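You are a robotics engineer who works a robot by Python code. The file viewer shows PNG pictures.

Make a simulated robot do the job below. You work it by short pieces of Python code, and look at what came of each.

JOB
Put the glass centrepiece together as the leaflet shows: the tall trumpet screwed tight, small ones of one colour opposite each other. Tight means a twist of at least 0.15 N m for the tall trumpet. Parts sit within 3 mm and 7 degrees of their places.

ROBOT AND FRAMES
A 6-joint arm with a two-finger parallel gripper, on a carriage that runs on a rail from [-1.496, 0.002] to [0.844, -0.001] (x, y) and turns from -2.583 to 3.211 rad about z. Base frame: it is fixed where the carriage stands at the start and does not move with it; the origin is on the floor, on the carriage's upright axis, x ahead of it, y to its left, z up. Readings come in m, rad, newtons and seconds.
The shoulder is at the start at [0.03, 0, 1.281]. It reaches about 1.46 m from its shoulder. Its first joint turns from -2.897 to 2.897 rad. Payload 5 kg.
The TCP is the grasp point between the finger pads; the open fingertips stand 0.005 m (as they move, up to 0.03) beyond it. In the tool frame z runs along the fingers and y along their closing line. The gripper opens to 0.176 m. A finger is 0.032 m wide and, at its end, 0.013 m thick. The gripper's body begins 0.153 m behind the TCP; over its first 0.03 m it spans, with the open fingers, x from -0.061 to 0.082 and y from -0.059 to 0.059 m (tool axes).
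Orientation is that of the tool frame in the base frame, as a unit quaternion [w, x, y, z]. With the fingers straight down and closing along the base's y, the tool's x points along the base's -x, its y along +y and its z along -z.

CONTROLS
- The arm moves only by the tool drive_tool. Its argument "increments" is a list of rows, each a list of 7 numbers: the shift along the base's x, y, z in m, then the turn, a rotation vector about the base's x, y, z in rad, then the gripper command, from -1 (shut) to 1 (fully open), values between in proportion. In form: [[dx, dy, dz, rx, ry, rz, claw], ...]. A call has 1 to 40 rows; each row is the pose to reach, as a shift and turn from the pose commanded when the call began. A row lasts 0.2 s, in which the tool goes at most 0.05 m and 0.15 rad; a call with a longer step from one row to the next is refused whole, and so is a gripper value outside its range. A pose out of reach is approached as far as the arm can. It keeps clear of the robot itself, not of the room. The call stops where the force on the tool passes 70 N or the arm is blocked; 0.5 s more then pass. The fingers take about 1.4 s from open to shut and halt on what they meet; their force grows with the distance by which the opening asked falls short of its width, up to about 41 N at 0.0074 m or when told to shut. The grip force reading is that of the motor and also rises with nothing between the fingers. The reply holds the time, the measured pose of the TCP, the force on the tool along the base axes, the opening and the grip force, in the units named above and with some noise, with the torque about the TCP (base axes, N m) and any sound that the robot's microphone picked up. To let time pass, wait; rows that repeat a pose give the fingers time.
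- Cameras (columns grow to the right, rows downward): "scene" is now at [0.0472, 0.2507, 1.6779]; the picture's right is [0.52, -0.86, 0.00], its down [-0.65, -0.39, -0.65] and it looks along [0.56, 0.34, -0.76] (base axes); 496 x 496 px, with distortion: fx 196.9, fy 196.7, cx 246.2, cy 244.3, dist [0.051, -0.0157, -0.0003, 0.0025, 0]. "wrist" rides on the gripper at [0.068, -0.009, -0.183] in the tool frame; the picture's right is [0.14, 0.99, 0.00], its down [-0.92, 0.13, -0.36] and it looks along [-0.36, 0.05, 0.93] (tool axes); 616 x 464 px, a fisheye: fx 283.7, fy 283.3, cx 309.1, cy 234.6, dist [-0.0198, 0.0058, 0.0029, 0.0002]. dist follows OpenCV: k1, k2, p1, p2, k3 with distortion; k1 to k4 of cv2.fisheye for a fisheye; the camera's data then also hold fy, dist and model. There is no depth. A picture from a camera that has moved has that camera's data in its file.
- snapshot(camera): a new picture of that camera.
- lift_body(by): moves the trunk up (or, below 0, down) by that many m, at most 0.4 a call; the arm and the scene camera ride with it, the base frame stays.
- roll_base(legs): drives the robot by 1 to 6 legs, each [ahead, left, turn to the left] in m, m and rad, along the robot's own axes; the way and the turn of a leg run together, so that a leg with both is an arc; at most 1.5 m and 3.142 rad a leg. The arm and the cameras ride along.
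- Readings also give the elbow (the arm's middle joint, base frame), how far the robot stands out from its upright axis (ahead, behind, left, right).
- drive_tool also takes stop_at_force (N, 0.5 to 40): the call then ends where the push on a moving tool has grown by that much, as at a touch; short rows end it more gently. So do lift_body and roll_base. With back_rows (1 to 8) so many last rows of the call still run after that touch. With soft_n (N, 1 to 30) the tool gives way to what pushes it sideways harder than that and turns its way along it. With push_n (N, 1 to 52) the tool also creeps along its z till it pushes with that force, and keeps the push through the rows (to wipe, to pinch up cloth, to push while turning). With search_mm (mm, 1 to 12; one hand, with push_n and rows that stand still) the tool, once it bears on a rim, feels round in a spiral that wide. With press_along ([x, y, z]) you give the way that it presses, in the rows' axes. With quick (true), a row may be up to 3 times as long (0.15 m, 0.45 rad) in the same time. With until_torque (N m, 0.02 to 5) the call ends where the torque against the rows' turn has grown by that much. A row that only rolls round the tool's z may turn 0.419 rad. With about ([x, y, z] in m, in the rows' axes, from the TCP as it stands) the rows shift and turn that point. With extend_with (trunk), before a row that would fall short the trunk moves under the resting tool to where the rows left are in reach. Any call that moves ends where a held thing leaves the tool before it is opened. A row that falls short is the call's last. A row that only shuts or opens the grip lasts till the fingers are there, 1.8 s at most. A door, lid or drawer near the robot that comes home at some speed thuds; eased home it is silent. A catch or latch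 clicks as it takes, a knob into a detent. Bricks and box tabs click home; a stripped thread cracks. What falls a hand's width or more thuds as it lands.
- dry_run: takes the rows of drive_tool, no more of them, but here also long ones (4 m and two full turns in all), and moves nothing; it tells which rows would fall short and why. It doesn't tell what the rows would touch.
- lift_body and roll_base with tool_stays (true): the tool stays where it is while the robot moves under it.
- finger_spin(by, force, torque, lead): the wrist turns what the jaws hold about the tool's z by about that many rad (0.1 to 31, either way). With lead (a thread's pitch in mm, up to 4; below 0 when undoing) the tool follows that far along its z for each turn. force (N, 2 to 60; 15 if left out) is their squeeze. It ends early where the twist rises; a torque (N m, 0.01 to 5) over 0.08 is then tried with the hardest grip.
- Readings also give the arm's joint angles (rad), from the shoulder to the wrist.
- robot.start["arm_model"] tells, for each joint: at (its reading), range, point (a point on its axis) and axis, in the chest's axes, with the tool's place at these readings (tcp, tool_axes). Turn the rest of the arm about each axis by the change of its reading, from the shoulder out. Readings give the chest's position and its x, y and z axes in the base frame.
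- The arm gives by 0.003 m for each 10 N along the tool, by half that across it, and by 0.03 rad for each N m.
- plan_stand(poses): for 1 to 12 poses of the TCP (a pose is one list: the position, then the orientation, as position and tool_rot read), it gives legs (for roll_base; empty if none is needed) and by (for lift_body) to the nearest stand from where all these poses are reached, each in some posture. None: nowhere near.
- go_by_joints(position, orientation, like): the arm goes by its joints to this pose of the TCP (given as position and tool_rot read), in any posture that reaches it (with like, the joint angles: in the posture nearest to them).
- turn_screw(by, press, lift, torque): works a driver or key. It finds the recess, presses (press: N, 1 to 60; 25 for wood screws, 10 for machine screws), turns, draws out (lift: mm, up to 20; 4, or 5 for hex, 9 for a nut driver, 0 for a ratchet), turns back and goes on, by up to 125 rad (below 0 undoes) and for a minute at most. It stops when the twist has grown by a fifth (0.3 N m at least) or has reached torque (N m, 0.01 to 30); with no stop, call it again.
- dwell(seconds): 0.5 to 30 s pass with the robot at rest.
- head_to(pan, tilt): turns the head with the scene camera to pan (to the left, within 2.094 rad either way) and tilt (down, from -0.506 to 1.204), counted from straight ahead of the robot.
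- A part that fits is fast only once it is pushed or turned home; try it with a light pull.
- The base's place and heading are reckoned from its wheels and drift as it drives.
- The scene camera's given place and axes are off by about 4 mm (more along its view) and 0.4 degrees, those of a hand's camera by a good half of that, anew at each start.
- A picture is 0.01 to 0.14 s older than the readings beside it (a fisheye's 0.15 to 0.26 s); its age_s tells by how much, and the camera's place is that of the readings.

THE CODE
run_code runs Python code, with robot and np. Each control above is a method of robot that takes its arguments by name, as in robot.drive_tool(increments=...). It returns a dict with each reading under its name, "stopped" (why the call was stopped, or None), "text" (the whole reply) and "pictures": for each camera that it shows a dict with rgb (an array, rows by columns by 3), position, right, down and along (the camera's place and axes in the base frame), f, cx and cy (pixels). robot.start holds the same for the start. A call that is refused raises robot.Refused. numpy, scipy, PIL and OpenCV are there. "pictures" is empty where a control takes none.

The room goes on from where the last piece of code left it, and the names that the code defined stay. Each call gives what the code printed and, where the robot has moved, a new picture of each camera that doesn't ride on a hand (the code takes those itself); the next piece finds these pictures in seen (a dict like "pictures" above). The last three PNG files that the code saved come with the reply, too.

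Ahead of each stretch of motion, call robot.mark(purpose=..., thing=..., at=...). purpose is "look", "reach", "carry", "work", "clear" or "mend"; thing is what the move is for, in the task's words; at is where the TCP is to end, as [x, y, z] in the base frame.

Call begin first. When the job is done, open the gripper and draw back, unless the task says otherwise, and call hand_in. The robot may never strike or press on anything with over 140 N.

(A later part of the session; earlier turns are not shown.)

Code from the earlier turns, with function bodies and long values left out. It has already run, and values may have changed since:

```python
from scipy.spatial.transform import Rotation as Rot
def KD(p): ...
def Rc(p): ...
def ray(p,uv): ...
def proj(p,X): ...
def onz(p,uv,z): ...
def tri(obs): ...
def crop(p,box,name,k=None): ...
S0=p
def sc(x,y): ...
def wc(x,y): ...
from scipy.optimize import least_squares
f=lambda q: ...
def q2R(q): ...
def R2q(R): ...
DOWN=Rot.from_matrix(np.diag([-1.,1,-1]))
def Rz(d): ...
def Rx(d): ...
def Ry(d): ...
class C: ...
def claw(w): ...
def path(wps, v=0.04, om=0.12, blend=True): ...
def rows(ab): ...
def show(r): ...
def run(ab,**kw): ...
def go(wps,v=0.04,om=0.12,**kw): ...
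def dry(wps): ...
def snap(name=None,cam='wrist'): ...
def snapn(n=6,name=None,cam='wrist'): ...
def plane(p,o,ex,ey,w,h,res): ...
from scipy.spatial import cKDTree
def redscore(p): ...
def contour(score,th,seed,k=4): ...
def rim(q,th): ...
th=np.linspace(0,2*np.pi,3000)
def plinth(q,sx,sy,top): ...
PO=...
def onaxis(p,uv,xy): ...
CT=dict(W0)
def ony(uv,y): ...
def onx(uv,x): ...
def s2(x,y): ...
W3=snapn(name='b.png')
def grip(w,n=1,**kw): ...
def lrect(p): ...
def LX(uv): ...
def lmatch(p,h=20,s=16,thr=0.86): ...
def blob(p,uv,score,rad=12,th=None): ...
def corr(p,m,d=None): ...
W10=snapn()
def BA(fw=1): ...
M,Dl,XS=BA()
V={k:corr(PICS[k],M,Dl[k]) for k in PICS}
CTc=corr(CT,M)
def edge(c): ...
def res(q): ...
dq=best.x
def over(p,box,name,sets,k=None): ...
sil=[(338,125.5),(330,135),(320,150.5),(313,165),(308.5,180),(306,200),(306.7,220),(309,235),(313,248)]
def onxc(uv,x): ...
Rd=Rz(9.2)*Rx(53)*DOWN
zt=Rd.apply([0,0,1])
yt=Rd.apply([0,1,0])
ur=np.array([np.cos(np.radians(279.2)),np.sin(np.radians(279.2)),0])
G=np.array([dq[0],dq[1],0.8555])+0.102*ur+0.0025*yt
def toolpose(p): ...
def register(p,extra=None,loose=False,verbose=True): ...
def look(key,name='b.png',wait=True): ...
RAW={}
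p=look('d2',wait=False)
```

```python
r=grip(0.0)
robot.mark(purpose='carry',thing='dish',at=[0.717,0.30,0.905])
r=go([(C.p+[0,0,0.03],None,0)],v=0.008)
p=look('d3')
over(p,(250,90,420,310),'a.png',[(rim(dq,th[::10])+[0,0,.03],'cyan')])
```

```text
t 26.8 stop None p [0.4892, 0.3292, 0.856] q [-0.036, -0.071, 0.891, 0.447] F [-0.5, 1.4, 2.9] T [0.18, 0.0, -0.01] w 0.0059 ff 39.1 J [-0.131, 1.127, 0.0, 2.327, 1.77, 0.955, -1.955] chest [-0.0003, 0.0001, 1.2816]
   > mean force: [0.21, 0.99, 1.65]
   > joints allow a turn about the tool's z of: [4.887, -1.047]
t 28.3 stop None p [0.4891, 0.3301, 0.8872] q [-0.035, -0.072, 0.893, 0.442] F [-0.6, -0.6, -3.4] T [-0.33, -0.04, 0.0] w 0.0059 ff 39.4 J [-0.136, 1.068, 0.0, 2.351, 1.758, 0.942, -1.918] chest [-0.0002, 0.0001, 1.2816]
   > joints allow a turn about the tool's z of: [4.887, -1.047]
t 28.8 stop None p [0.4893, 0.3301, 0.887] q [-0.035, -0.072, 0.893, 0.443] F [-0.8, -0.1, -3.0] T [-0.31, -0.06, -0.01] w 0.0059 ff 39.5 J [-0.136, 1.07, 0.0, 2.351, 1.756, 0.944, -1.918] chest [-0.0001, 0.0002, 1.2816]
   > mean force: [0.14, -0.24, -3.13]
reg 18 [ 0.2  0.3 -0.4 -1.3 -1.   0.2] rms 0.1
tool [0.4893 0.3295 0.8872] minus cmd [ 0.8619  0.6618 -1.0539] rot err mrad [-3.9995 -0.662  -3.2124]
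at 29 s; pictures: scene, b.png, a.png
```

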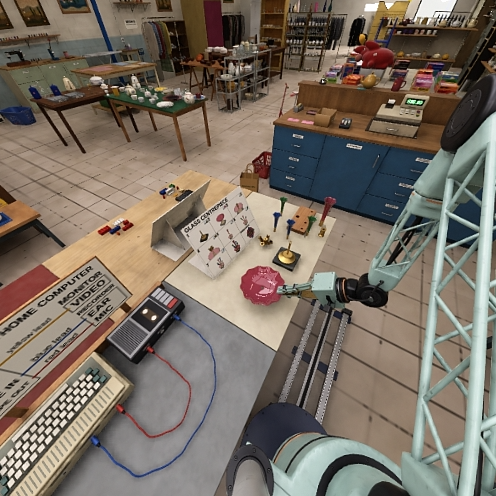

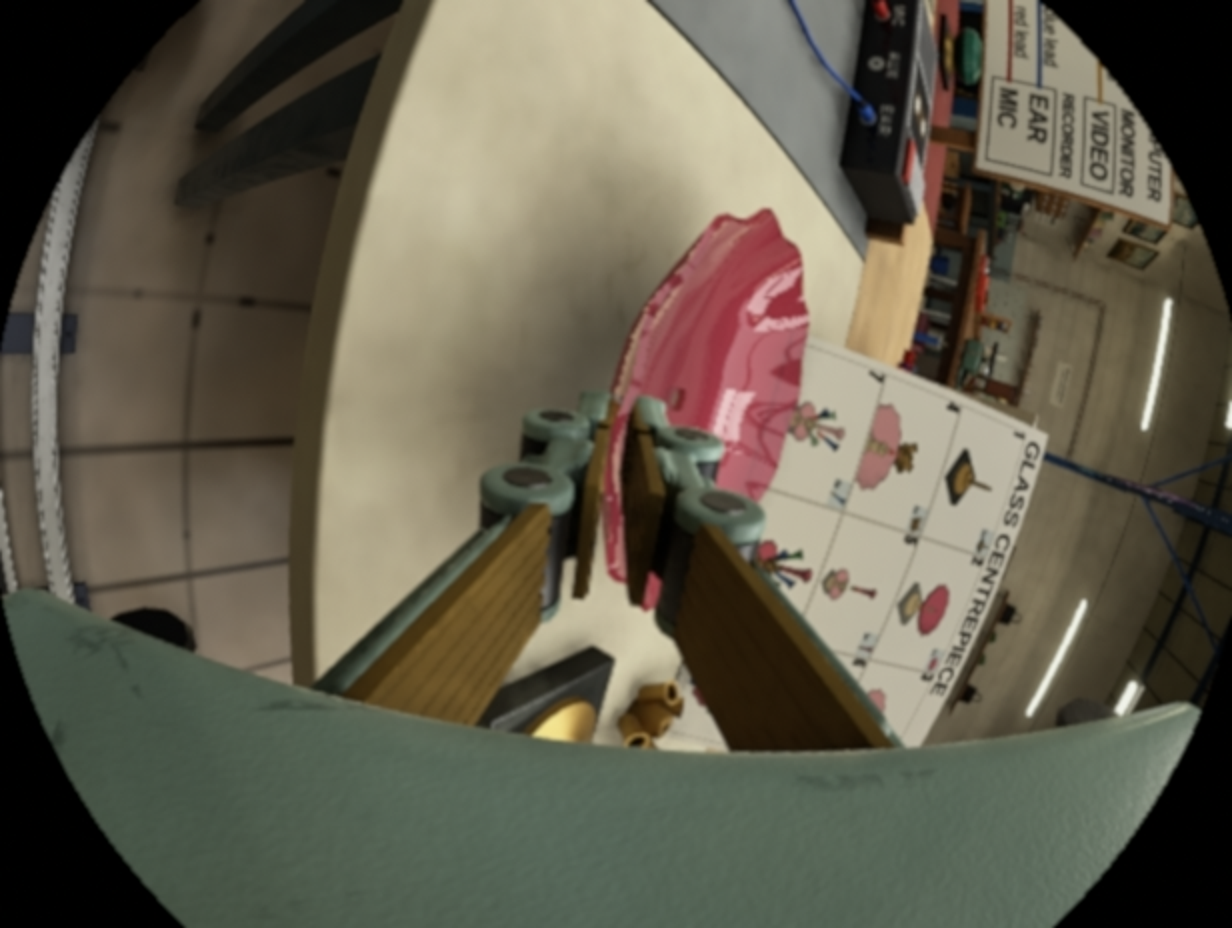

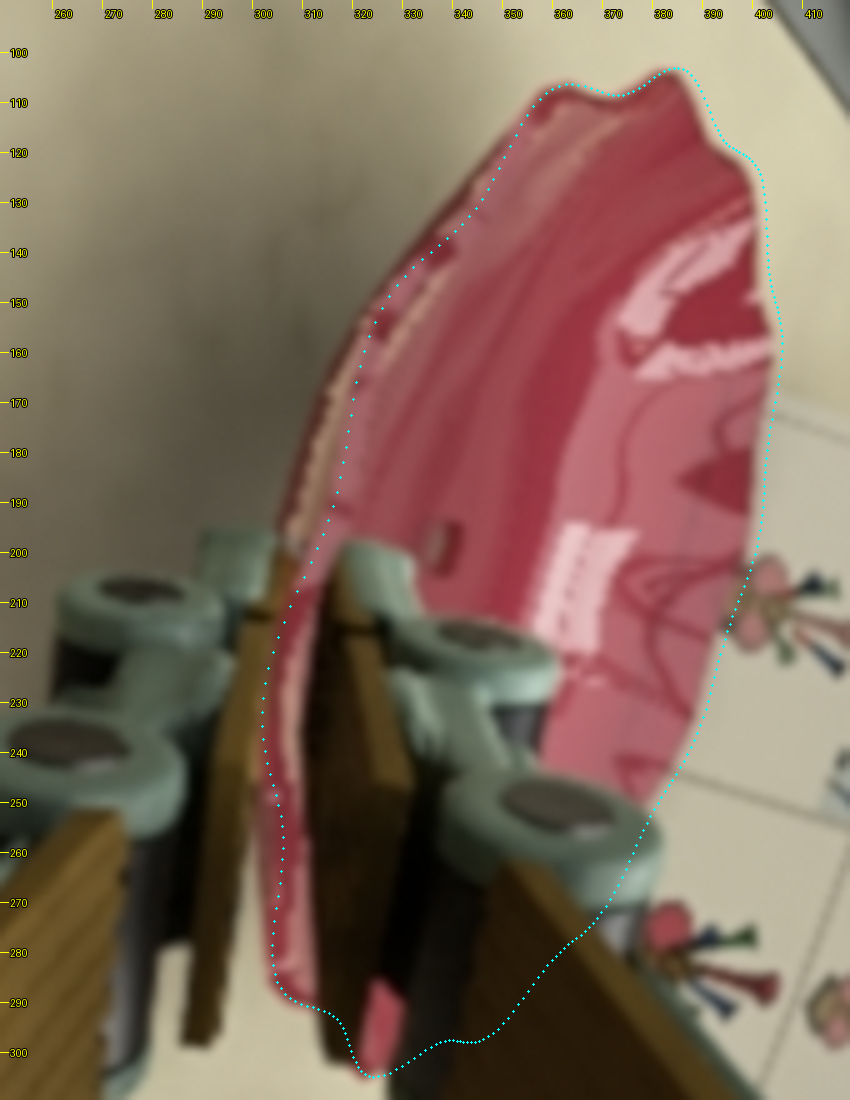

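```python
RIM0=rim(dq,th)-[dq[0],dq[1],0.823]
def dishfit(p,c0_,R0=Rot.identity()):
    c=contour(redscore(p),38,(385,135))
    c=c[((c[:,0]>358)&(c[:,1]<196))|((c[:,0]>384)&(c[:,1]>222)&(c[:,1]<242))|((c[:,1]>284)&(c[:,0]<310))]
    def f(x):
        X=(Rot.from_rotvec(x[3:]*1e-2)*R0).apply(RIM0)+c0_+x[:3]*1e-3; P=proj(p,X); d,i=cKDTree(P).query(c[::2]); t=P[(i+1)%len(P)]-P[i-1]; t/=np.linalg.norm(t,axis=1)[:,None]
        e_=c[::2]-P[i]; return np.r_[(e_[:,0]*t[:,1]-e_[:,1]*t[:,0]),x[:3]/2,x[3:]/3]
    r=least_squares(f,np.zeros(6),loss='soft_l1',diff_step=None); x=r.x
    R=Rot.from_rotvec(x[3:]*1e-2)*R0; h=c0_+x[:3]*1e-3
    print('hole',h,'rot deg',np.degrees(R.as_rotvec()),'rms',np.sqrt(np.mean(r.fun**2)).round(2),'px',proj(p,h)); return h,R
H0=np.array([dq[0],dq[1],.823])
dishfit(V['d2'],H0); print(proj(V['d2'],H0),proj(V['d1'],H0))
h,Rdish=dishfit(V['d3'],H0+[0,0,.028]); tp,tR=toolpose(V['d3']); h_t=tR.inv().apply(h-tp); print(h_t)
print('rod',onz(V['W8'],(306.5,260.5),.9693),onz(V['W8'],(306.5,260.5),.968),onz(V['W8'],(307.5,208.7),.866))
PO3=[(V['W8'],(258,136.3),(-1,-1,1),1),(V['W8'],(374.7,153.5),(-1,1,1),1),(V['W9'],(278.5,321),(-1,-1,0),.7),(V['W9'],(316.5,287.3),(-1,1,0),.7),(V['W9'],(326,292),(-1,1,1),.7)]
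r=least_squares(lambda q:np.r_[np.concatenate([w_*(proj(p_,plinth(q,*s_))-uv) for p_,uv,s_,w_ in PO3]),(q[3]-.018)*1e3],[.70,.40,.82,.018,.056,0]); print(r.x,r.fun.round(1))
def circ(c,r_,n=60,R=None):
    a=np.linspace(0,2*np.pi,n); X=np.c_[r_*np.cos(a),r_*np.sin(a),0*a]
    return np.array(c)+(R.apply(X) if R is not None else X)
ROD=np.array([.7025,.4003])
rodm=lambda R_: np.array([[R_[0]+a*.004,R_[1]+b*.004,z] for a in(-1,1) for b in(-1,1) for z in np.arange(.866,.951,.004)])
over(V['W9'],(265,275,385,380),'a.png',[(rodm(ROD),'cyan'),(circ([*ROD,.866],.024),'lime')])
over(V['W8'],(250,130,380,280),'b.png',[(rodm(ROD),'cyan'),(circ([*ROD,.866],.024),'lime'),(circ([*ROD,.969],.002),'lime'),(circ([*ROD,.84],.046),'lime')])
```

```text
hole [0.4728 0.4287 0.8232] rot deg [ 0.279  -0.3467 -0.2948] rms 5.49 px [341.786  200.0737]
[341.153  199.6944] [339.3035 193.1522]
hole [0.4736 0.4279 0.8505] rot deg [-0.54   -0.2636 -0.5682] rms 2.72 px [338.5218 199.7748]
[0.0001 0.031  0.1015]
rod [0.7046 0.4002 0.9693] [0.7052 0.4003 0.968 ] [0.7041 0.3999 0.866 ]
[ 0.7032  0.4001  0.8209  0.0181  0.0563 -0.4238] [-0.1  0.  -0.3  0.3  0.3 -0.  -0.1 -0.2  0.2 -0.8  0.1]
at 29 s; pictures: a.png, b.png
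```

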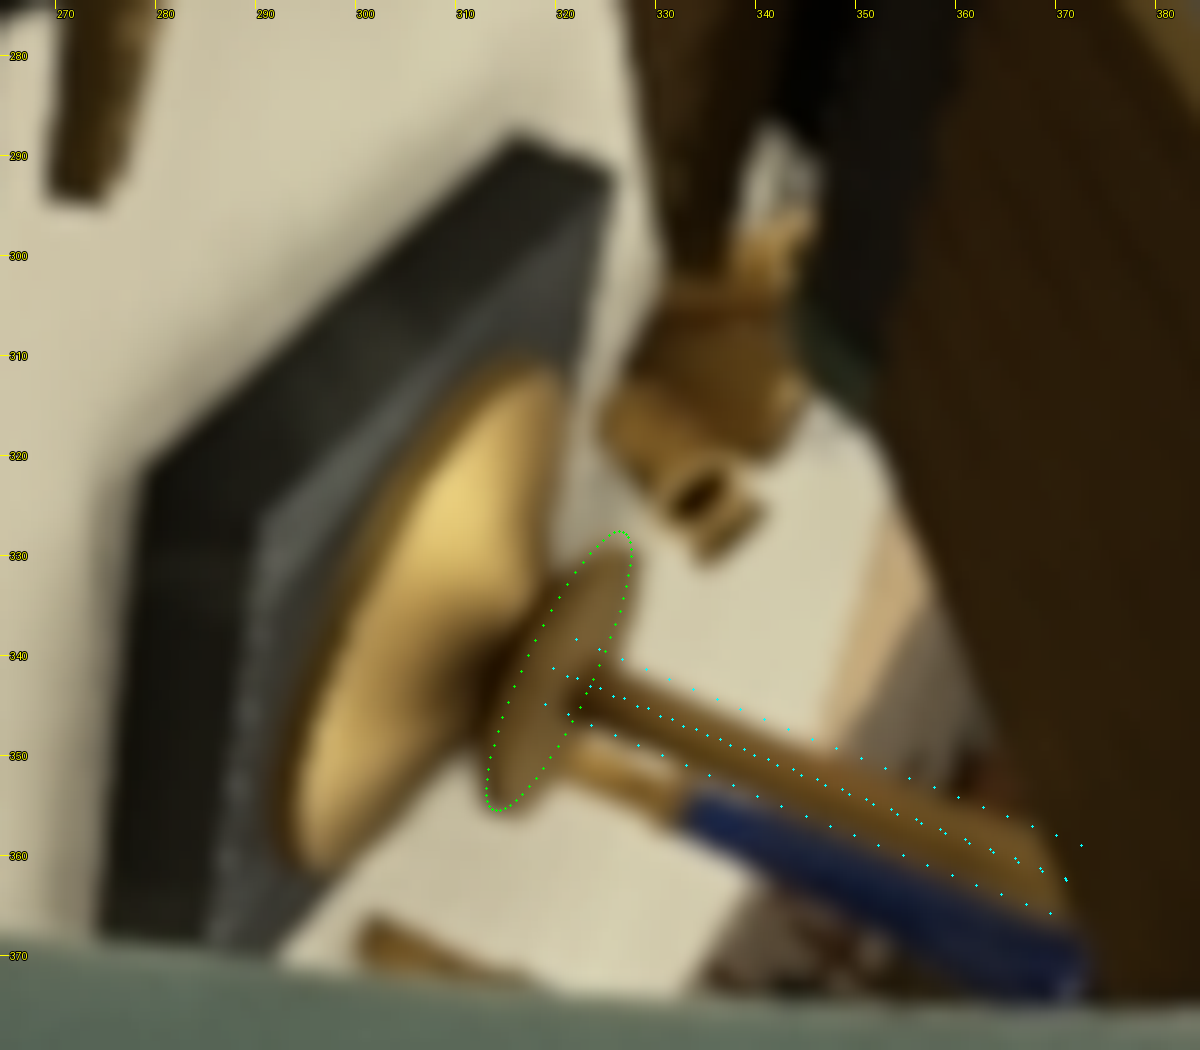

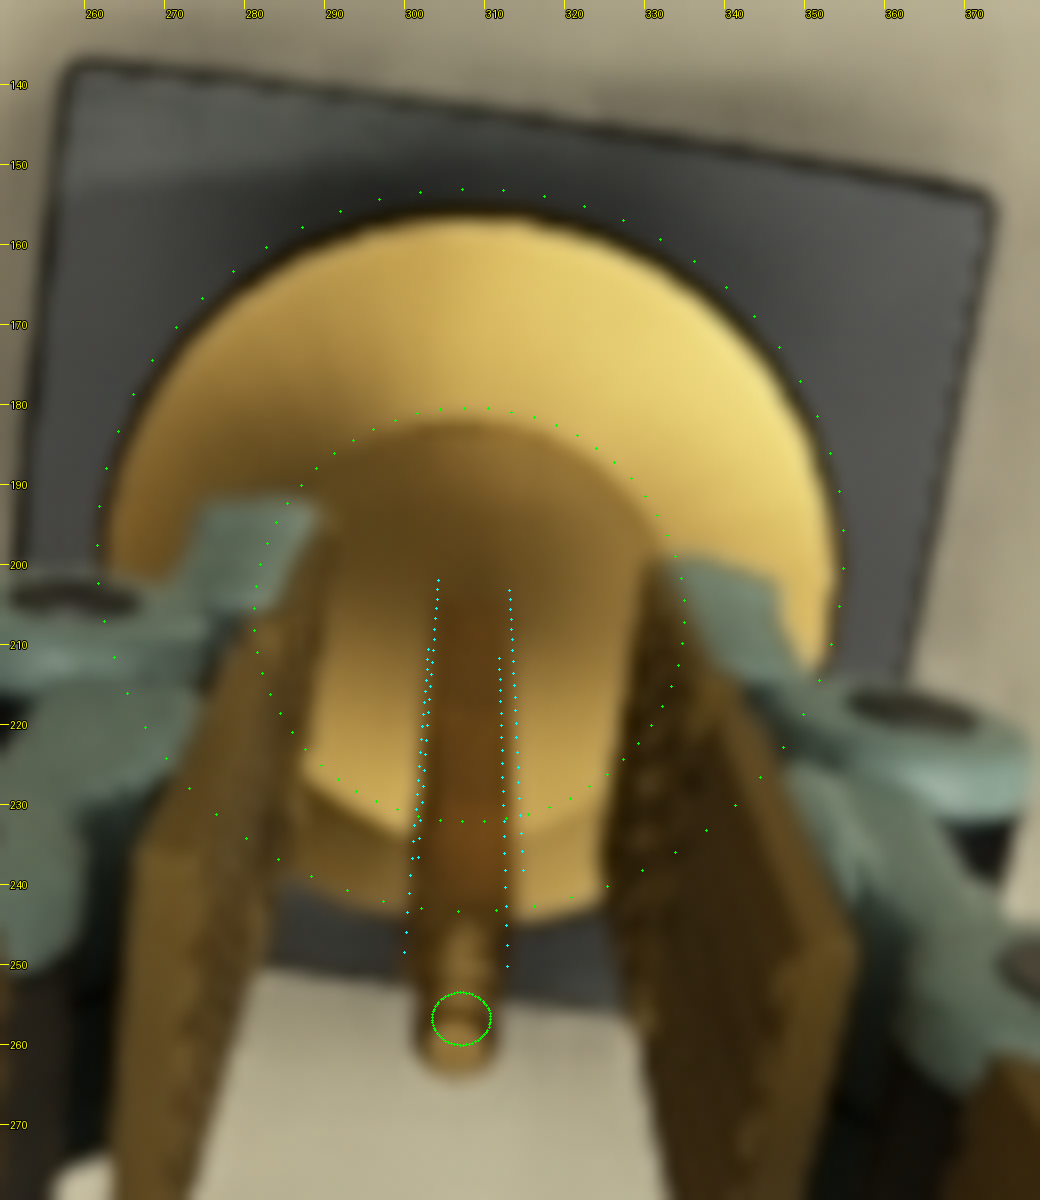

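```python
ROD=np.array([.7040,.4001]); ZT=0.9705
h_t=tR.inv().apply(h+[-.0002,-.0008,0]-tp)
Rd2=Rx(0.8)*Rd; Ra=Rx(0.8)*tR
def dishp(z,d=(0,0)): return np.array([ROD[0]+d[0],ROD[1]+d[1],z])-Ra.apply(h_t)
print(dishp(.982))
robot.mark(purpose='carry',thing='dish',at=dishp(.872).tolist())
r=go([(dishp(1.01,(-.16,.015)),Rd2,0),(dishp(1.005),Rd2,0),(dishp(.982),Rd2,0)],v=0.025)
p=look('d4')
tp,tR=toolpose(p); print('hole',tp+tR.apply(h_t)); dishfit(p,tp+tR.apply(h_t))
over(p,(270,150,370,240),'a.png',[(rodm(ROD),'cyan'),(circ([*ROD,.8675],.024),'lime'),(circ([*ROD,ZT],.003),'lime'),(circ(tp+tR.apply(h_t),.007),'yellow')])
```

```text
[0.7199 0.302  1.0174]
t 32.8 stop None p [0.7202, 0.301, 1.0166] q [-0.036, -0.071, 0.89, 0.45] F [0.1, 0.1, -2.1] T [-0.3, -0.06, -0.02] w 0.0059 ff 39.0 J [-0.051, 0.906, 0.0, 1.908, 1.239, 1.009, -1.183] chest [-0.0002, 0.0001, 1.2817]
   > joints allow a turn about the tool's z of: [4.189, -1.745]
t 33.3 stop None p [0.7202, 0.3011, 1.0165] q [-0.036, -0.071, 0.89, 0.45] F [1.0, 0.8, -2.9] T [-0.34, -0.06, 0.02] w 0.0059 ff 39.5 J [-0.051, 0.906, 0.0, 1.906, 1.237, 1.011, -1.182] chest [-0.0001, 0.0002, 1.2816]
   > mean force: [-0.16, -0.31, -3.41]
reg 16 [-0.4 -0.1 -0.1 -0.3 -0.7  1.3] rms 0.08
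tool [0.7191 0.3004 1.0171] minus cmd [-0.7546 -1.6362 -0.2386] rot err mrad [-2.4177  2.0426  1.3563]
hole [0.7027 0.3984 0.982 ]
hole [0.703  0.3986 0.9821] rot deg [ 0.3273 -0.1314 -0.5257] rms 0.26 px [338.3006 199.9187]
at 33 s; pictures: scene, b.png, a.png
```

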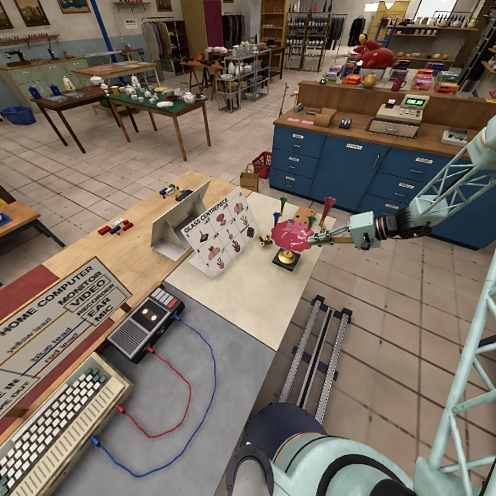

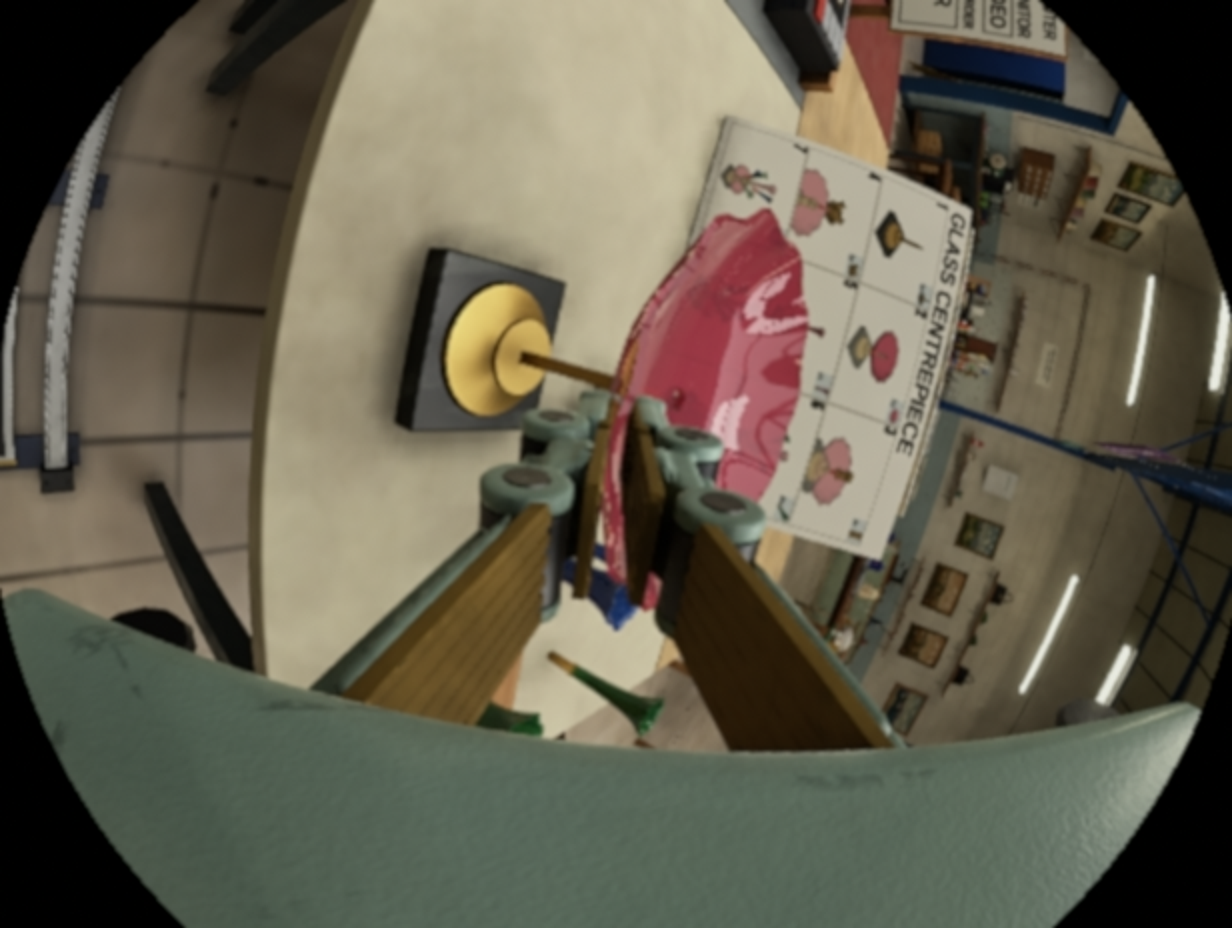

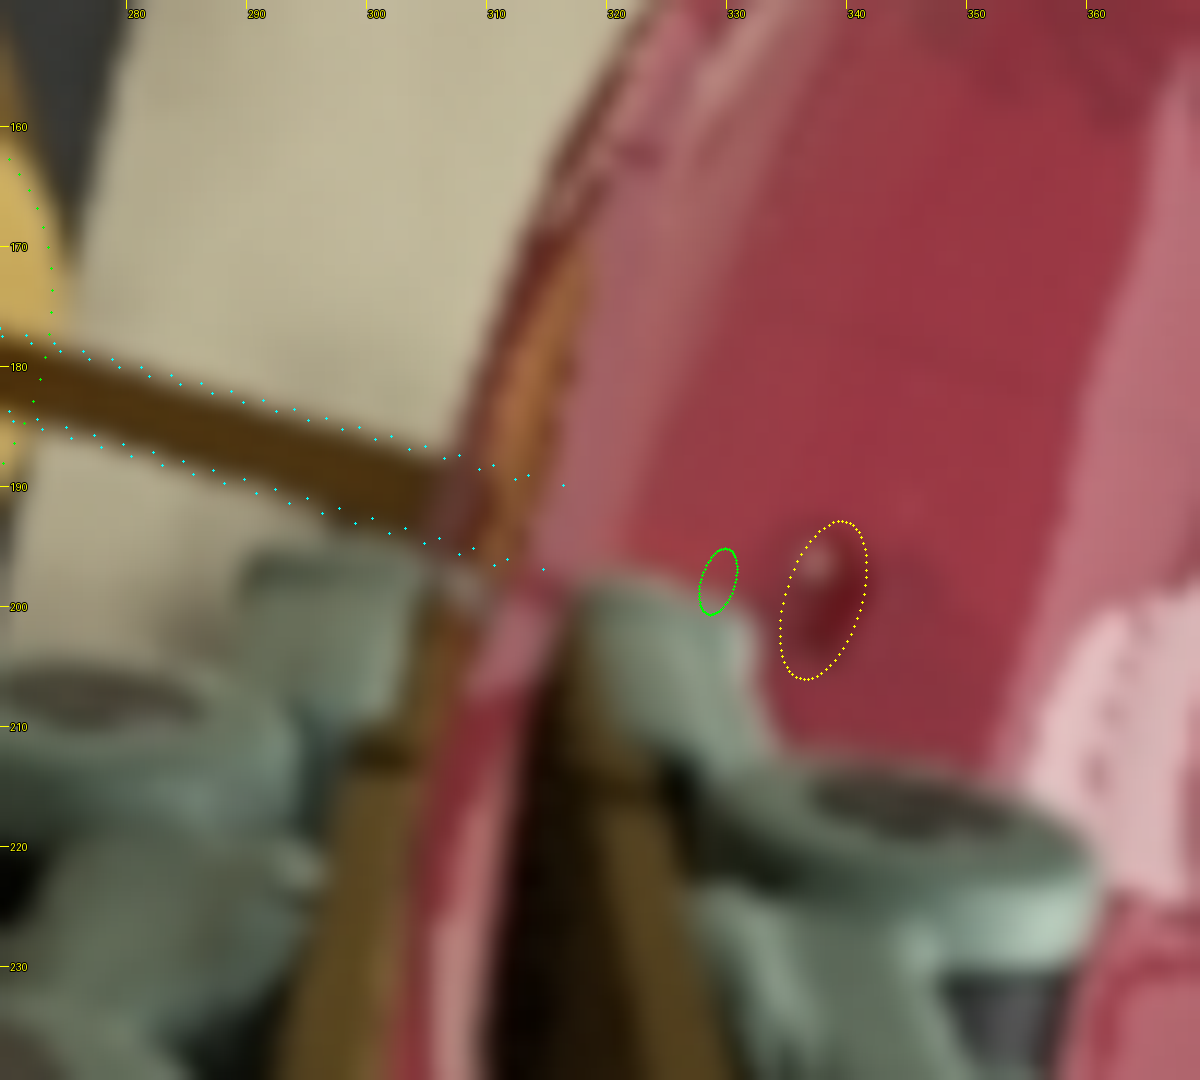

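```python
d=(.0011,.0015)
r=go([(dishp(.974,d),Rd2,0),(dishp(.872,d),Rd2,0)],v=0.005,stop_at_force=4)
p=look('d5')
tp,tR=toolpose(p); print('hole',tp+tR.apply(h_t)); dishfit(p,tp+tR.apply(h_t))
over(p,(290,150,410,250),'a.png',[(rodm(ROD),'cyan'),(circ([*ROD,ZT],.003),'lime'),(circ(tp+tR.apply(h_t),.0065),'yellow')])
```

```text
t 38.5 stop None p [0.7206, 0.3033, 0.9085] q [-0.035, -0.073, 0.888, 0.453] F [0.5, 0.0, -1.2] T [-0.15, -0.03, -0.04] w 0.0059 ff 39.6 J [-0.051, 1.068, 0.0, 1.861, 1.318, 0.981, -1.319] chest [-0.0004, 0.0001, 1.2817]
   > joints allow a turn about the tool's z of: [4.189, -1.571]
t 39.0 stop None p [0.7207, 0.3032, 0.9083] q [-0.035, -0.071, 0.888, 0.453] F [-0.6, -0.8, -1.2] T [-0.15, 0.03, 0.04] w 0.0059 ff 39.8 J [-0.049, 1.07, 0.0, 1.861, 1.318, 0.983, -1.319] chest [-0.0002, 0.0001, 1.2816]
   > mean force: [-0.18, -0.53, -1.06]
reg 22 [-0.8 -0.1  0.2  0.5  0.7  2.2] rms 0.08
tool [0.7208 0.3018 0.908 ] minus cmd [-0.2219 -1.756   0.5961] rot err mrad [ 6.6175  1.1707 -1.4836]
hole [0.7046 0.4002 0.8737]
hole [0.7045 0.4014 0.8735] rot deg [1.2385 0.0795 0.0758] rms 2.14 px [338.6284 199.4457]
at 39 s; pictures: scene, b.png, a.png
```

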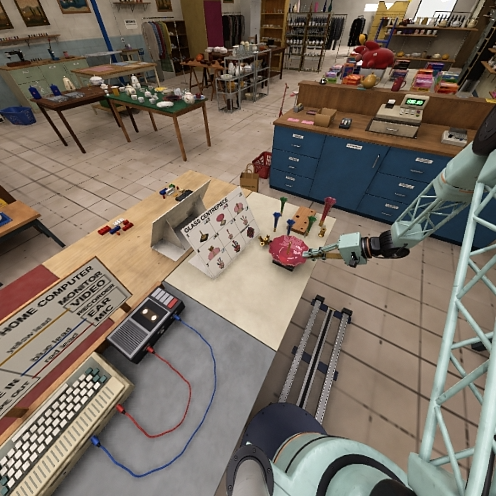

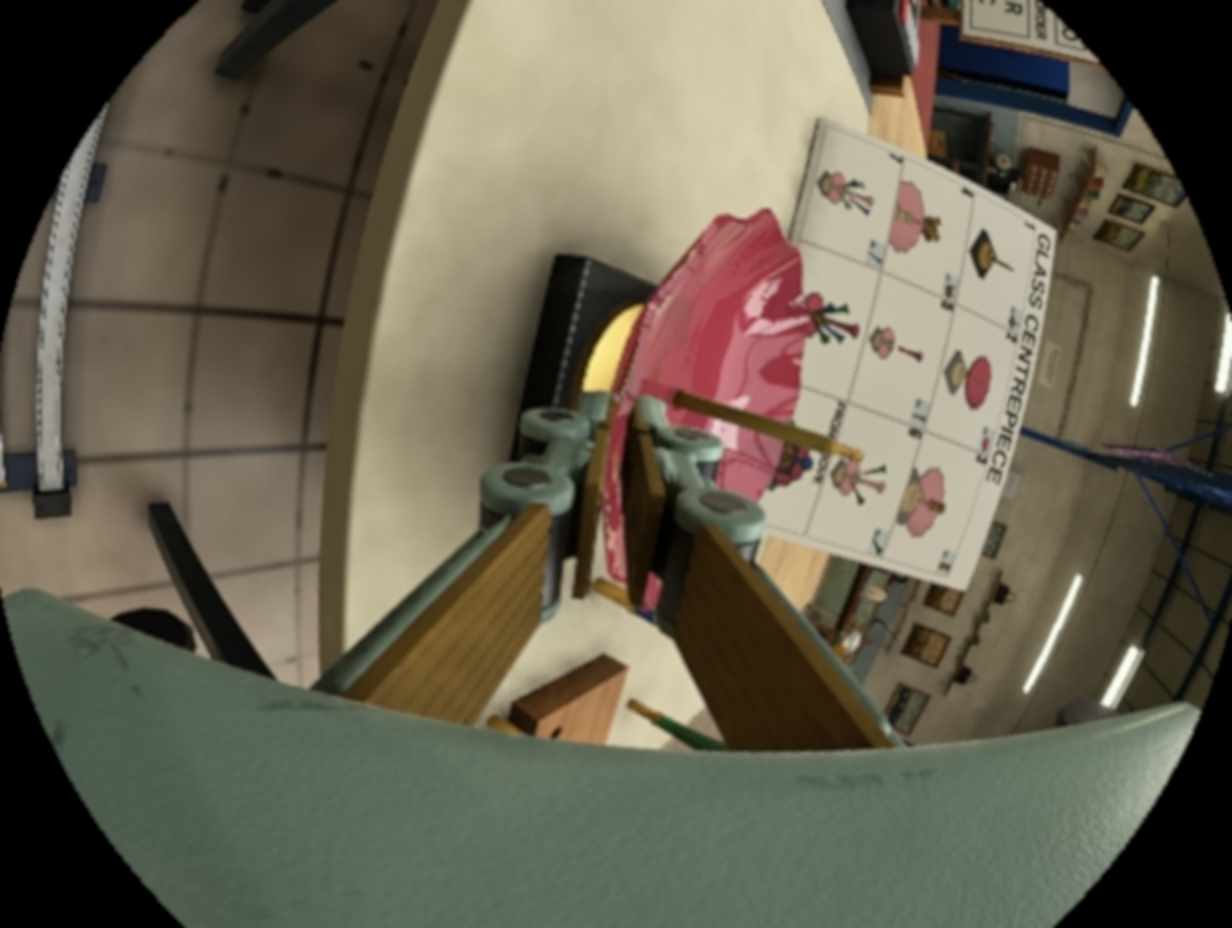

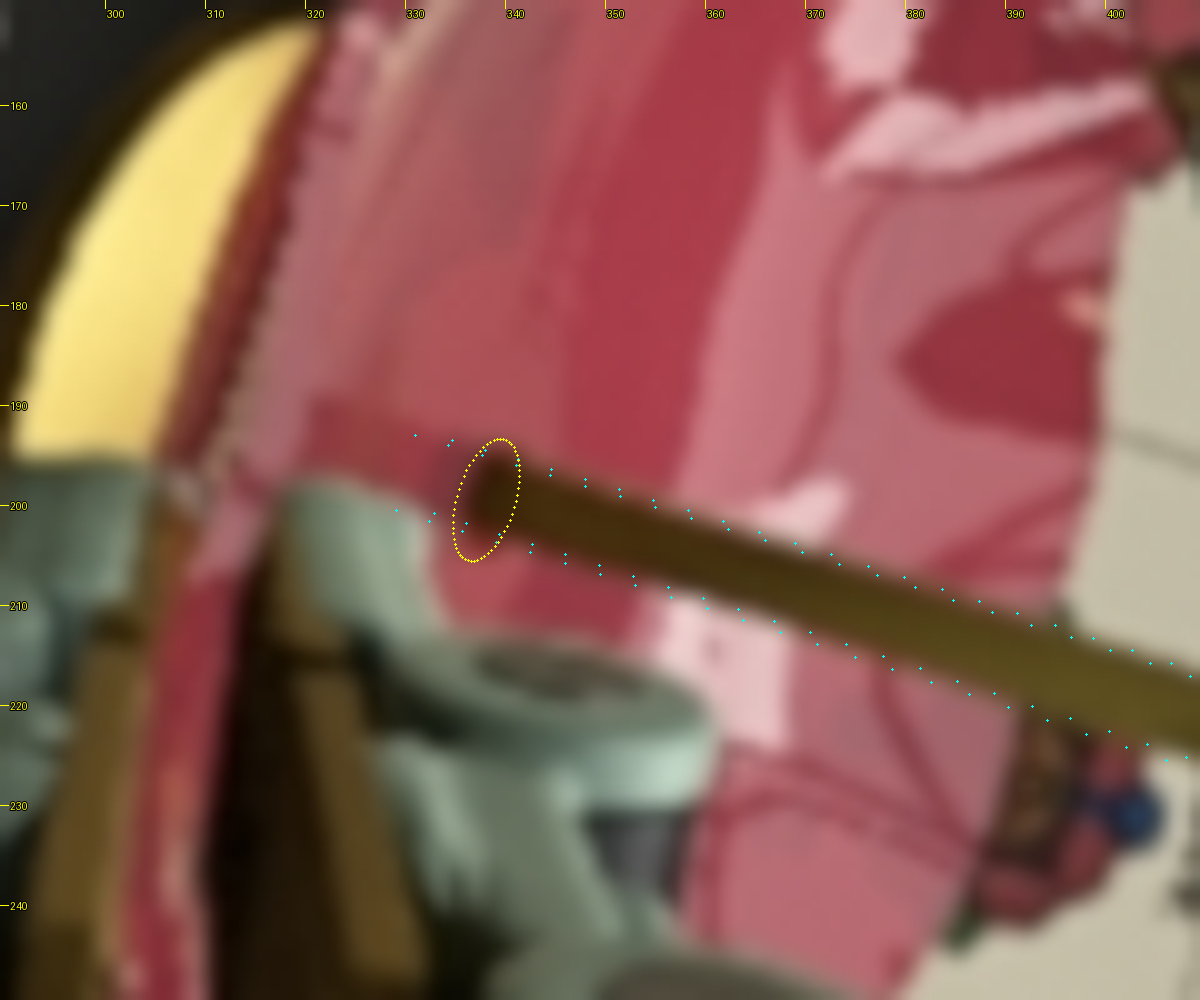

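```python
robot.mark(purpose='clear',thing='dish',at=(C.p-0.06*zt).tolist())
r=grip(0.02)
r=go([(C.p-0.06*zt,None,0.02)],v=0.02)
p=look('d6',wait=False)
over(V['d5'],(385,195,445,255),'a.png',[(rodm(ROD),'cyan'),(circ([*ROD,ZT],.003),'lime')])
crop(W3,(185,280,290,375),'c.png')
# scene camera correction from known points
SO=[(plinth([.7392,.4255,.8212,.018,.0562,-1.07],*s_),uv) for p_,uv,s_,w_ in PO if p_ is S0]+[(np.array([.4725,.4274,.823]),sc(670,783)),(XS['hub'],s2(190,647))]
ob=lmatch(S0,thr=.7); SO+=[(XS[i],ob[i]) for i in ob if i in XS]; print(len(SO))
r=least_squares(lambda x:np.r_[x[:3]/5,x[3:]/7,np.concatenate([proj(corr(S0,x*1e-3),a)-b for a,b in SO])/.3],np.zeros(6),loss='soft_l1'); MS=r.x*1e-3; print(r.x,r.fun.round(1)); V['S0']=corr(S0,MS)
```

```text
t 39.8 stop None p [0.722, 0.3021, 0.9065] q [-0.033, -0.072, 0.889, 0.45] F [0.2, 0.2, 0.1] T [0.01, 0.03, -0.03] w 0.0202 ff 0.0 J [-0.051, 1.068, 0.0, 1.862, 1.318, 0.974, -1.319] chest [-0.0001, 0.0001, 1.2816]
   > mean force: [0.09, -0.03, 0.51]
   > joints allow a turn about the tool's z of: [4.189, -1.571]
t 41.5 stop None p [0.7286, 0.2564, 0.9433] q [-0.033, -0.072, 0.889, 0.45] F [-1.3, 0.6, 0.3] T [-0.03, -0.01, -0.01] w 0.0202 ff 0.1 J [0.012, 1.018, 0.0, 1.868, 1.23, 1.002, -1.274] chest [-0.0003, 0.0002, 1.2816]
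   > joints allow a turn about the tool's z of: [4.189, -1.745]
reg 22 [-0.3  0.3 -0.3 -1.4 -1.3  1.3] rms 0.07
tool [0.7286 0.2563 0.9423] minus cmd [-0.0903  0.0497 -1.1538] rot err mrad [-2.5693 -4.7873 -1.951 ]
31
[-0.6539 -0.8095  0.9639  4.26    0.7238  7.2173] [-0.1 -0.2  0.2  0.6  0.1  1.  -0.   0.3  0.   0.9 -0.5  0.3  0.2 -0.7
 -0.4  0.3 -0.9  0.   0.5  0.5  0.3  0.3 -0.2 -0.1 -0.1  0.   0.3  0.3
  0.2  0.  -0.1 -0.1  0.1  0.2  0.2 -0.3 -0.5 -0.5  0.3 -0.6  0.3  0.7
  0.3 -0.2  0.6 -0.4  0.2 -0.5 -0.3  0.2 -0.1 -0.1  0.1  0.2 -0.3  0.2
  0.1  0.   0.  -0.2 -0.2  0.1  0.1 -0.3 -0.4 -0.2 -0.2 -0.5]
at 41 s; pictures: scene, b.png, a.png, c.png
```

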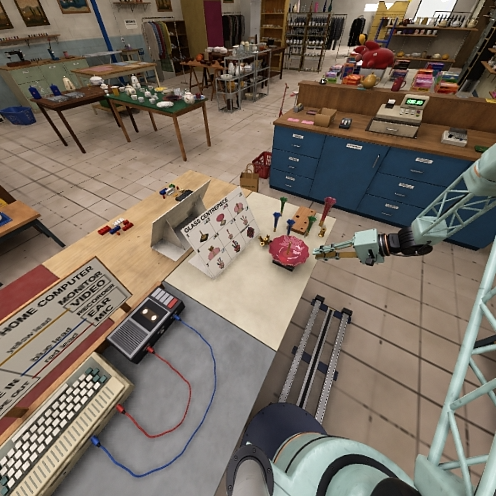

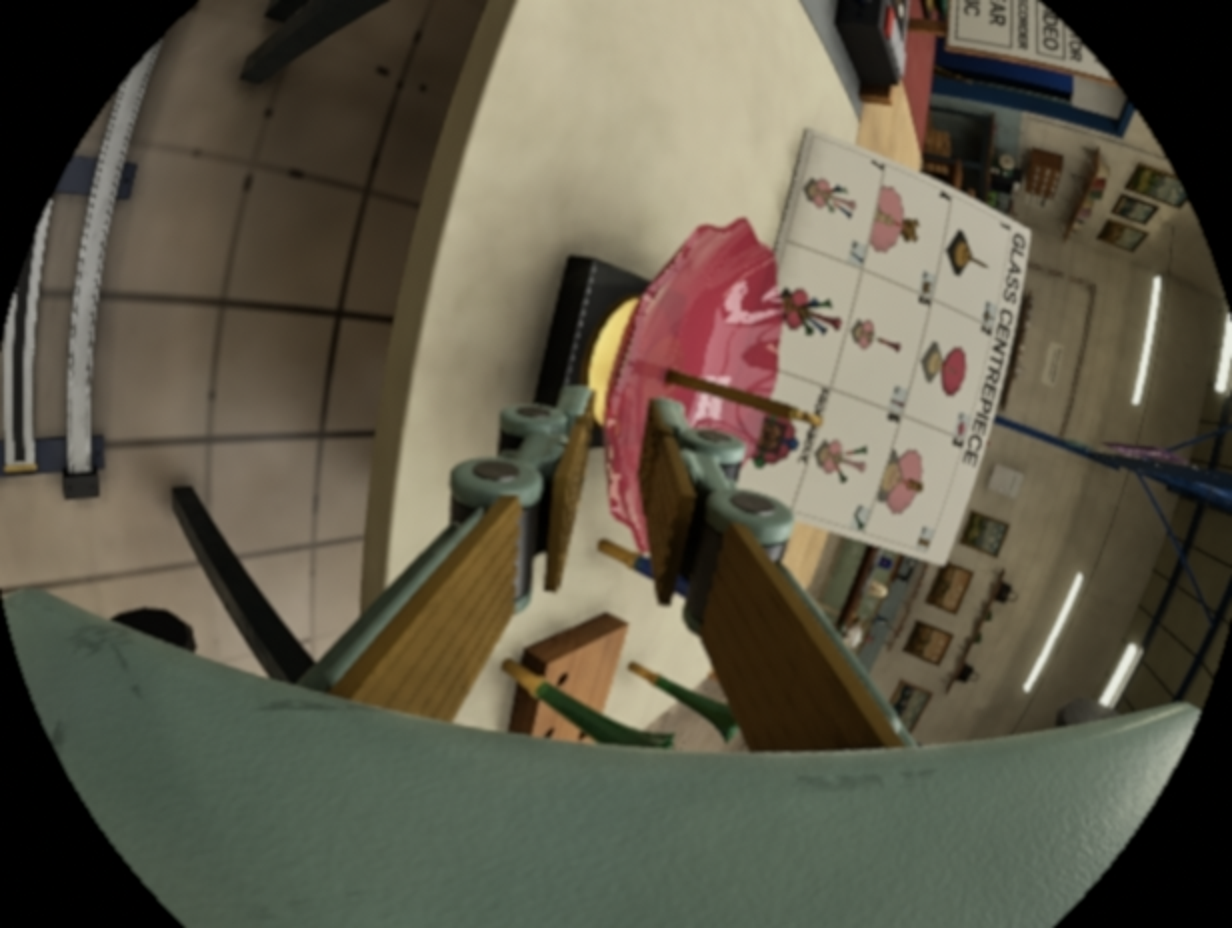

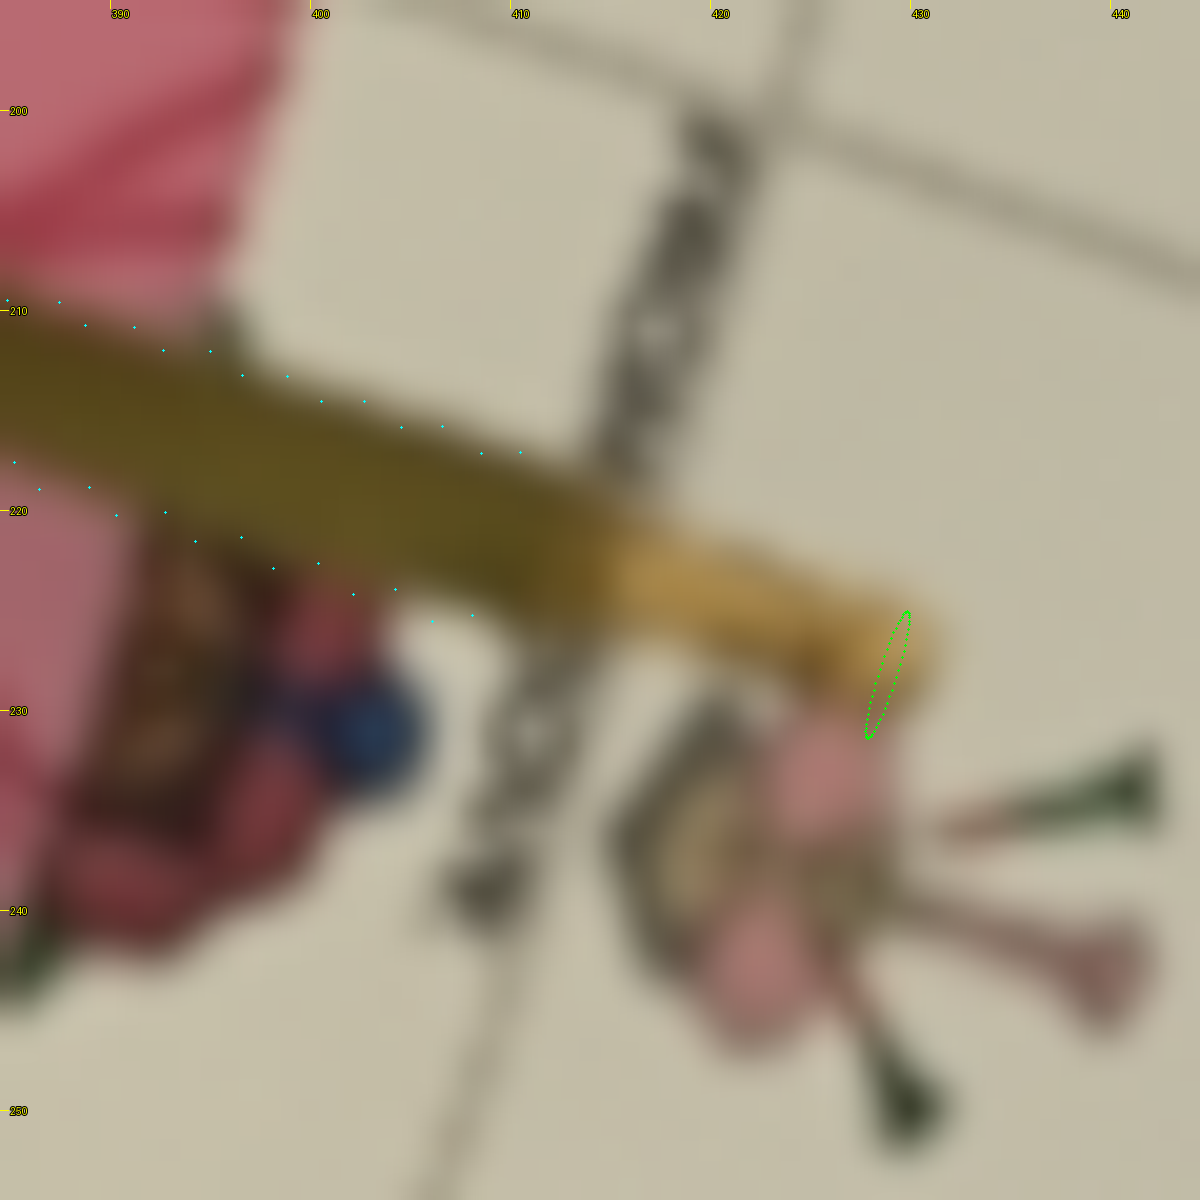

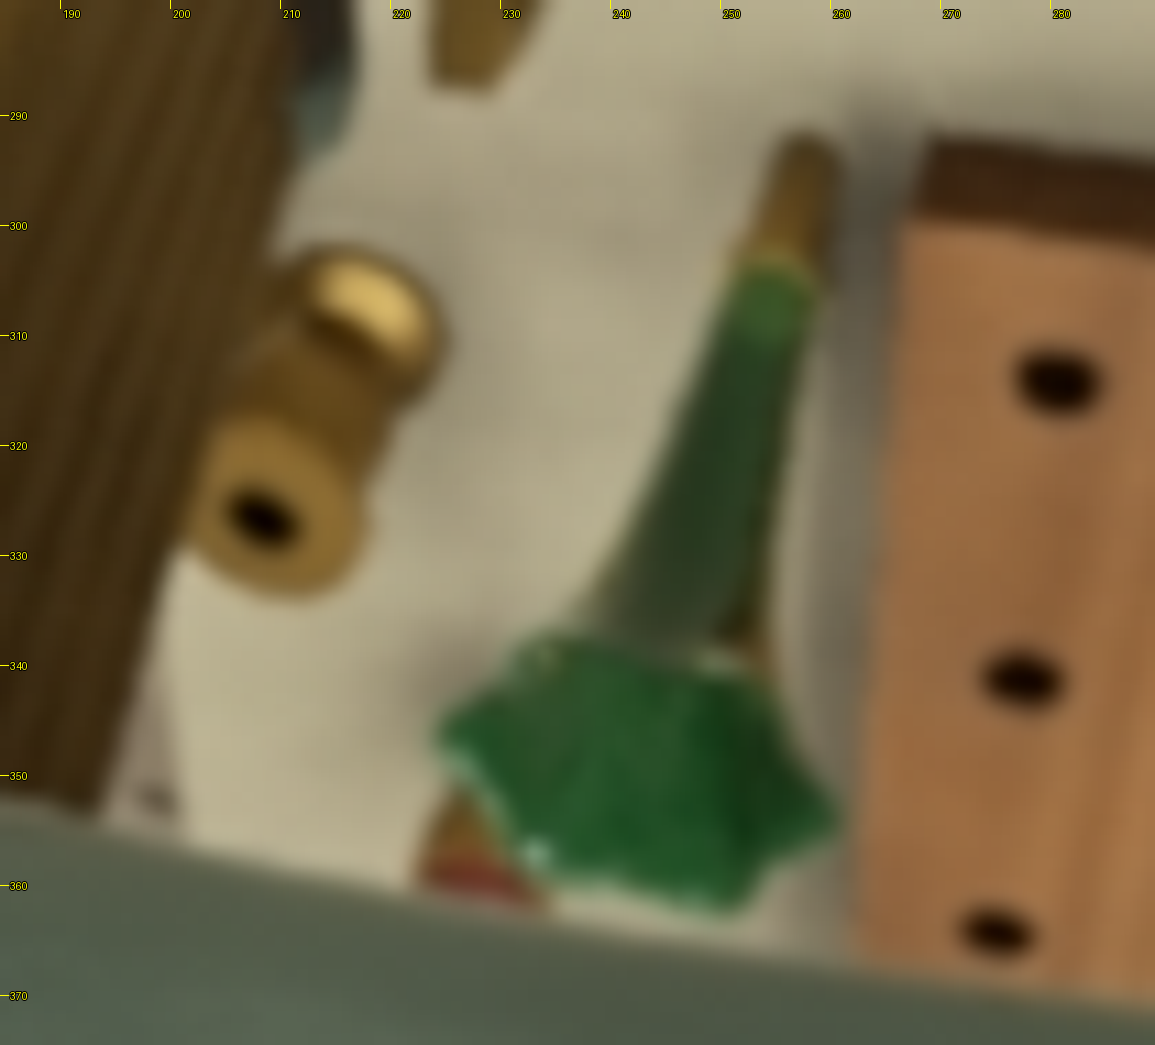

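```python
ROD=np.array([.7035,.4001]); ZT=0.972; Sc=V['S0']
print('sleeve top',tri([(Sc,s2(883,531)),(V['W3'],(208.4,326.7))]),onz(V['W3'],(216,311),.823),onz(Sc,s2(853,600),.823))
TALL=onz(Sc,s2(846,485),.821); print('tall',TALL,onaxis(Sc,s2(962,190),TALL),np.linalg.norm(onaxis(Sc,s2(890,175),TALL)-onaxis(Sc,s2(1033,205),TALL)))
print('g2',tri([(V['W3'],(257.7,294.3)),(Sc,s2(677,605)),(V['d6'],(253.5,333))]))
print('g2 bell',tri([(V['W3'],(242,350)),(Sc,s2(747,403))]))
print('g1',tri([(V['W3'],(368.5,345)),(Sc,s2(373,372)),(V['d4'],(276,328))]))
print('b2',tri([(V['W3'],(320,256)),(V['W4'],(323.5,290.5)),(V['d6'],(301,273))]))
print('b2 bell',tri([(V['W3'],(325,307.5)),(Sc,s2(490,442))]))
print('b1',tri([(V['W2'],(255,358.5)),(V['W0'],(546.8,291.3)),(Sc,s2(295,555))]))
def pose(p_,R_): return [*map(float,p_),*R2q(R_)]
def sock(az,tilt=30): return Rot.from_rotvec(np.radians(tilt)*np.array([-np.sin(np.radians(az)),np.cos(np.radians(az)),0]))
PS={'sleeve':pose((.99,.3,.88),DOWN),'tall':pose((1.056,.33,1.2),DOWN),'g1':pose((1.013,.575,1.15),DOWN),'g1b':pose((1.013,.575,.96),DOWN),'top':pose((.70,.4,1.2),DOWN)}
for az in(0,90,180,270): PS[az]=pose(np.array([*ROD,.90])+sock(az).apply([0,0,.22]),sock(az)*DOWN)
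for k,v in PS.items(): print(k,robot.plan_stand(poses=[v])['text'])
print(robot.plan_stand(poses=list(PS.values()))['text'])
```

```text
sleeve top (array([0.9763, 0.2958, 0.8713]), [0.0007, 0.0007]) [0.979  0.2955 0.823 ] [0.9775 0.2963 0.823 ]
tall [1.0593 0.3247 0.821 ] [1.0593 0.3241 1.0063] 0.06253317031272897
g2 (array([0.932 , 0.3681, 0.8225]), [0.0013, 0.0014, 0.0018])
g2 bell (array([0.9268, 0.3676, 0.9581]), [0.0008, 0.0008])
g1 (array([1.0161, 0.5724, 0.8246]), [0.001, 0.0014, 0.0008])
b2 (array([0.8498, 0.4566, 0.8222]), [0.0011, 0.0007, 0.0015])
b2 bell (array([0.8445, 0.4561, 0.9593]), [0.0002, 0.0002])
b1 (array([0.8671, 0.5472, 0.8207]), [0.0007, 0.0007, 0.0013])
sleeve legs: [[0.15, -0.0002, 0.0]]
by: 0.0
tall legs: [[0.2264, -0.0003, 0.0]]
by: 0.0
g1 legs: [[0.3014, -0.0005, 0.0]]
by: 0.1
g1b legs: [[0.3014, -0.0005, 0.0]]
by: 0.0
top legs: []
by: 0.0
0 legs: [[0.1514, -0.0002, 0.0]]
by: 0.0
90 legs: [[0.0764, -0.0001, 0.0]]
by: 0.0
180 legs: []
by: 0.0
270 legs: []
by: 0.0
legs: [[0.1514, -0.0002, 0.0]]
by: 0.1
at 41 s; pictures: scene
```

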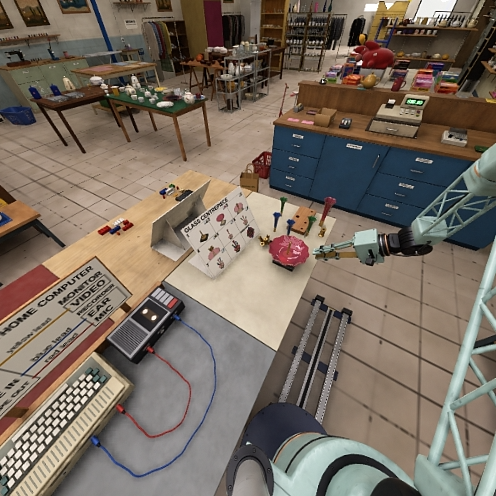

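```python
sh=np.array([.15,0,0])
for k,v in PS.items():
    print(k,end=': '); dry([((.6,.35,1.15),DOWN,None),(np.array(v[:3])-sh,q2R(v[3:]),None)])
```

```text
sleeve: every row is in reach
tall: every row is in reach
g1: every row is in reach
g1b: every row is in reach
top: every row is in reach
0: every row is in reach
90: every row is in reach
180: would fall short: row 12, 13, 14, 15 (row 12: the arm would meet the robot's body; short by 0.023 m and 0.07 rad; the last pose is in reach with the trunk moved by 0.05 m; with extend_with the robot looks for a place from which the rows are in reach)
270: every row is in reach
at 41 s; pictures: scene
```

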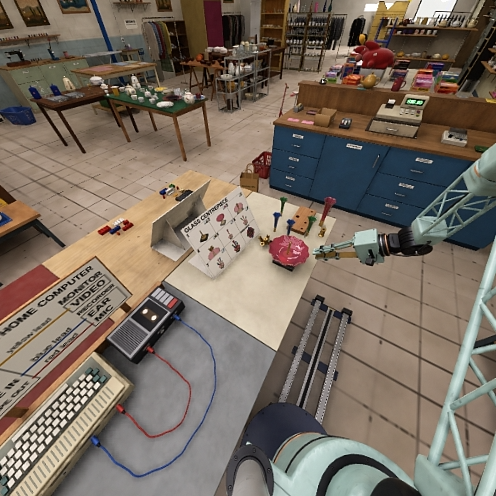

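```python
Rs=Rz(-15)*DOWN
wp=[((0.88,0.255,1.02),Rz(-10)*Rx(10)*DOWN,0.05),((0.977,0.296,1.0),Rs,0.05)]
dry(wp+[((0.977,0.296,0.875),Rs,0.05)])
robot.mark(purpose='reach',thing='brass sleeve',at=[0.977,0.296,0.875])
r=go(wp,v=0.035)
p=look('s1')
crop(p,(220,140,420,340),'a.png')
```

```text
every row is in reach
t 44.4 stop None p [0.9769, 0.2947, 0.9993] q [-0.003, 0.132, 0.991, -0.001] F [-0.1, -0.3, -0.5] T [-0.01, 0.02, 0.01] w 0.0504 ff 0.0 J [-0.302, 1.044, 0.0, 1.145, -0.002, 0.958, 0.567] chest [-0.0001, 0.0001, 1.2817]
   > joints allow a turn about the tool's z of: [2.443, -3.491]
t 44.9 stop None p [0.9768, 0.2948, 0.9996] q [-0.001, 0.132, 0.991, 0.0] F [0.2, -0.4, 0.5] T [0.04, 0.01, -0.01] w 0.0504 ff 0.1 J [-0.302, 1.042, 0.0, 1.148, -0.002, 0.955, 0.567] chest [-0.0002, 0.0001, 1.2816]
   > mean force: [0.13, 0.19, 0.19]
no registration
tool [0.9765 0.2947 1.0001] minus cmd [-0.4965 -1.285   0.1413] rot err mrad [-1.1133  1.0132 -2.5754]
at 45 s; pictures: scene, b.png, a.png
```

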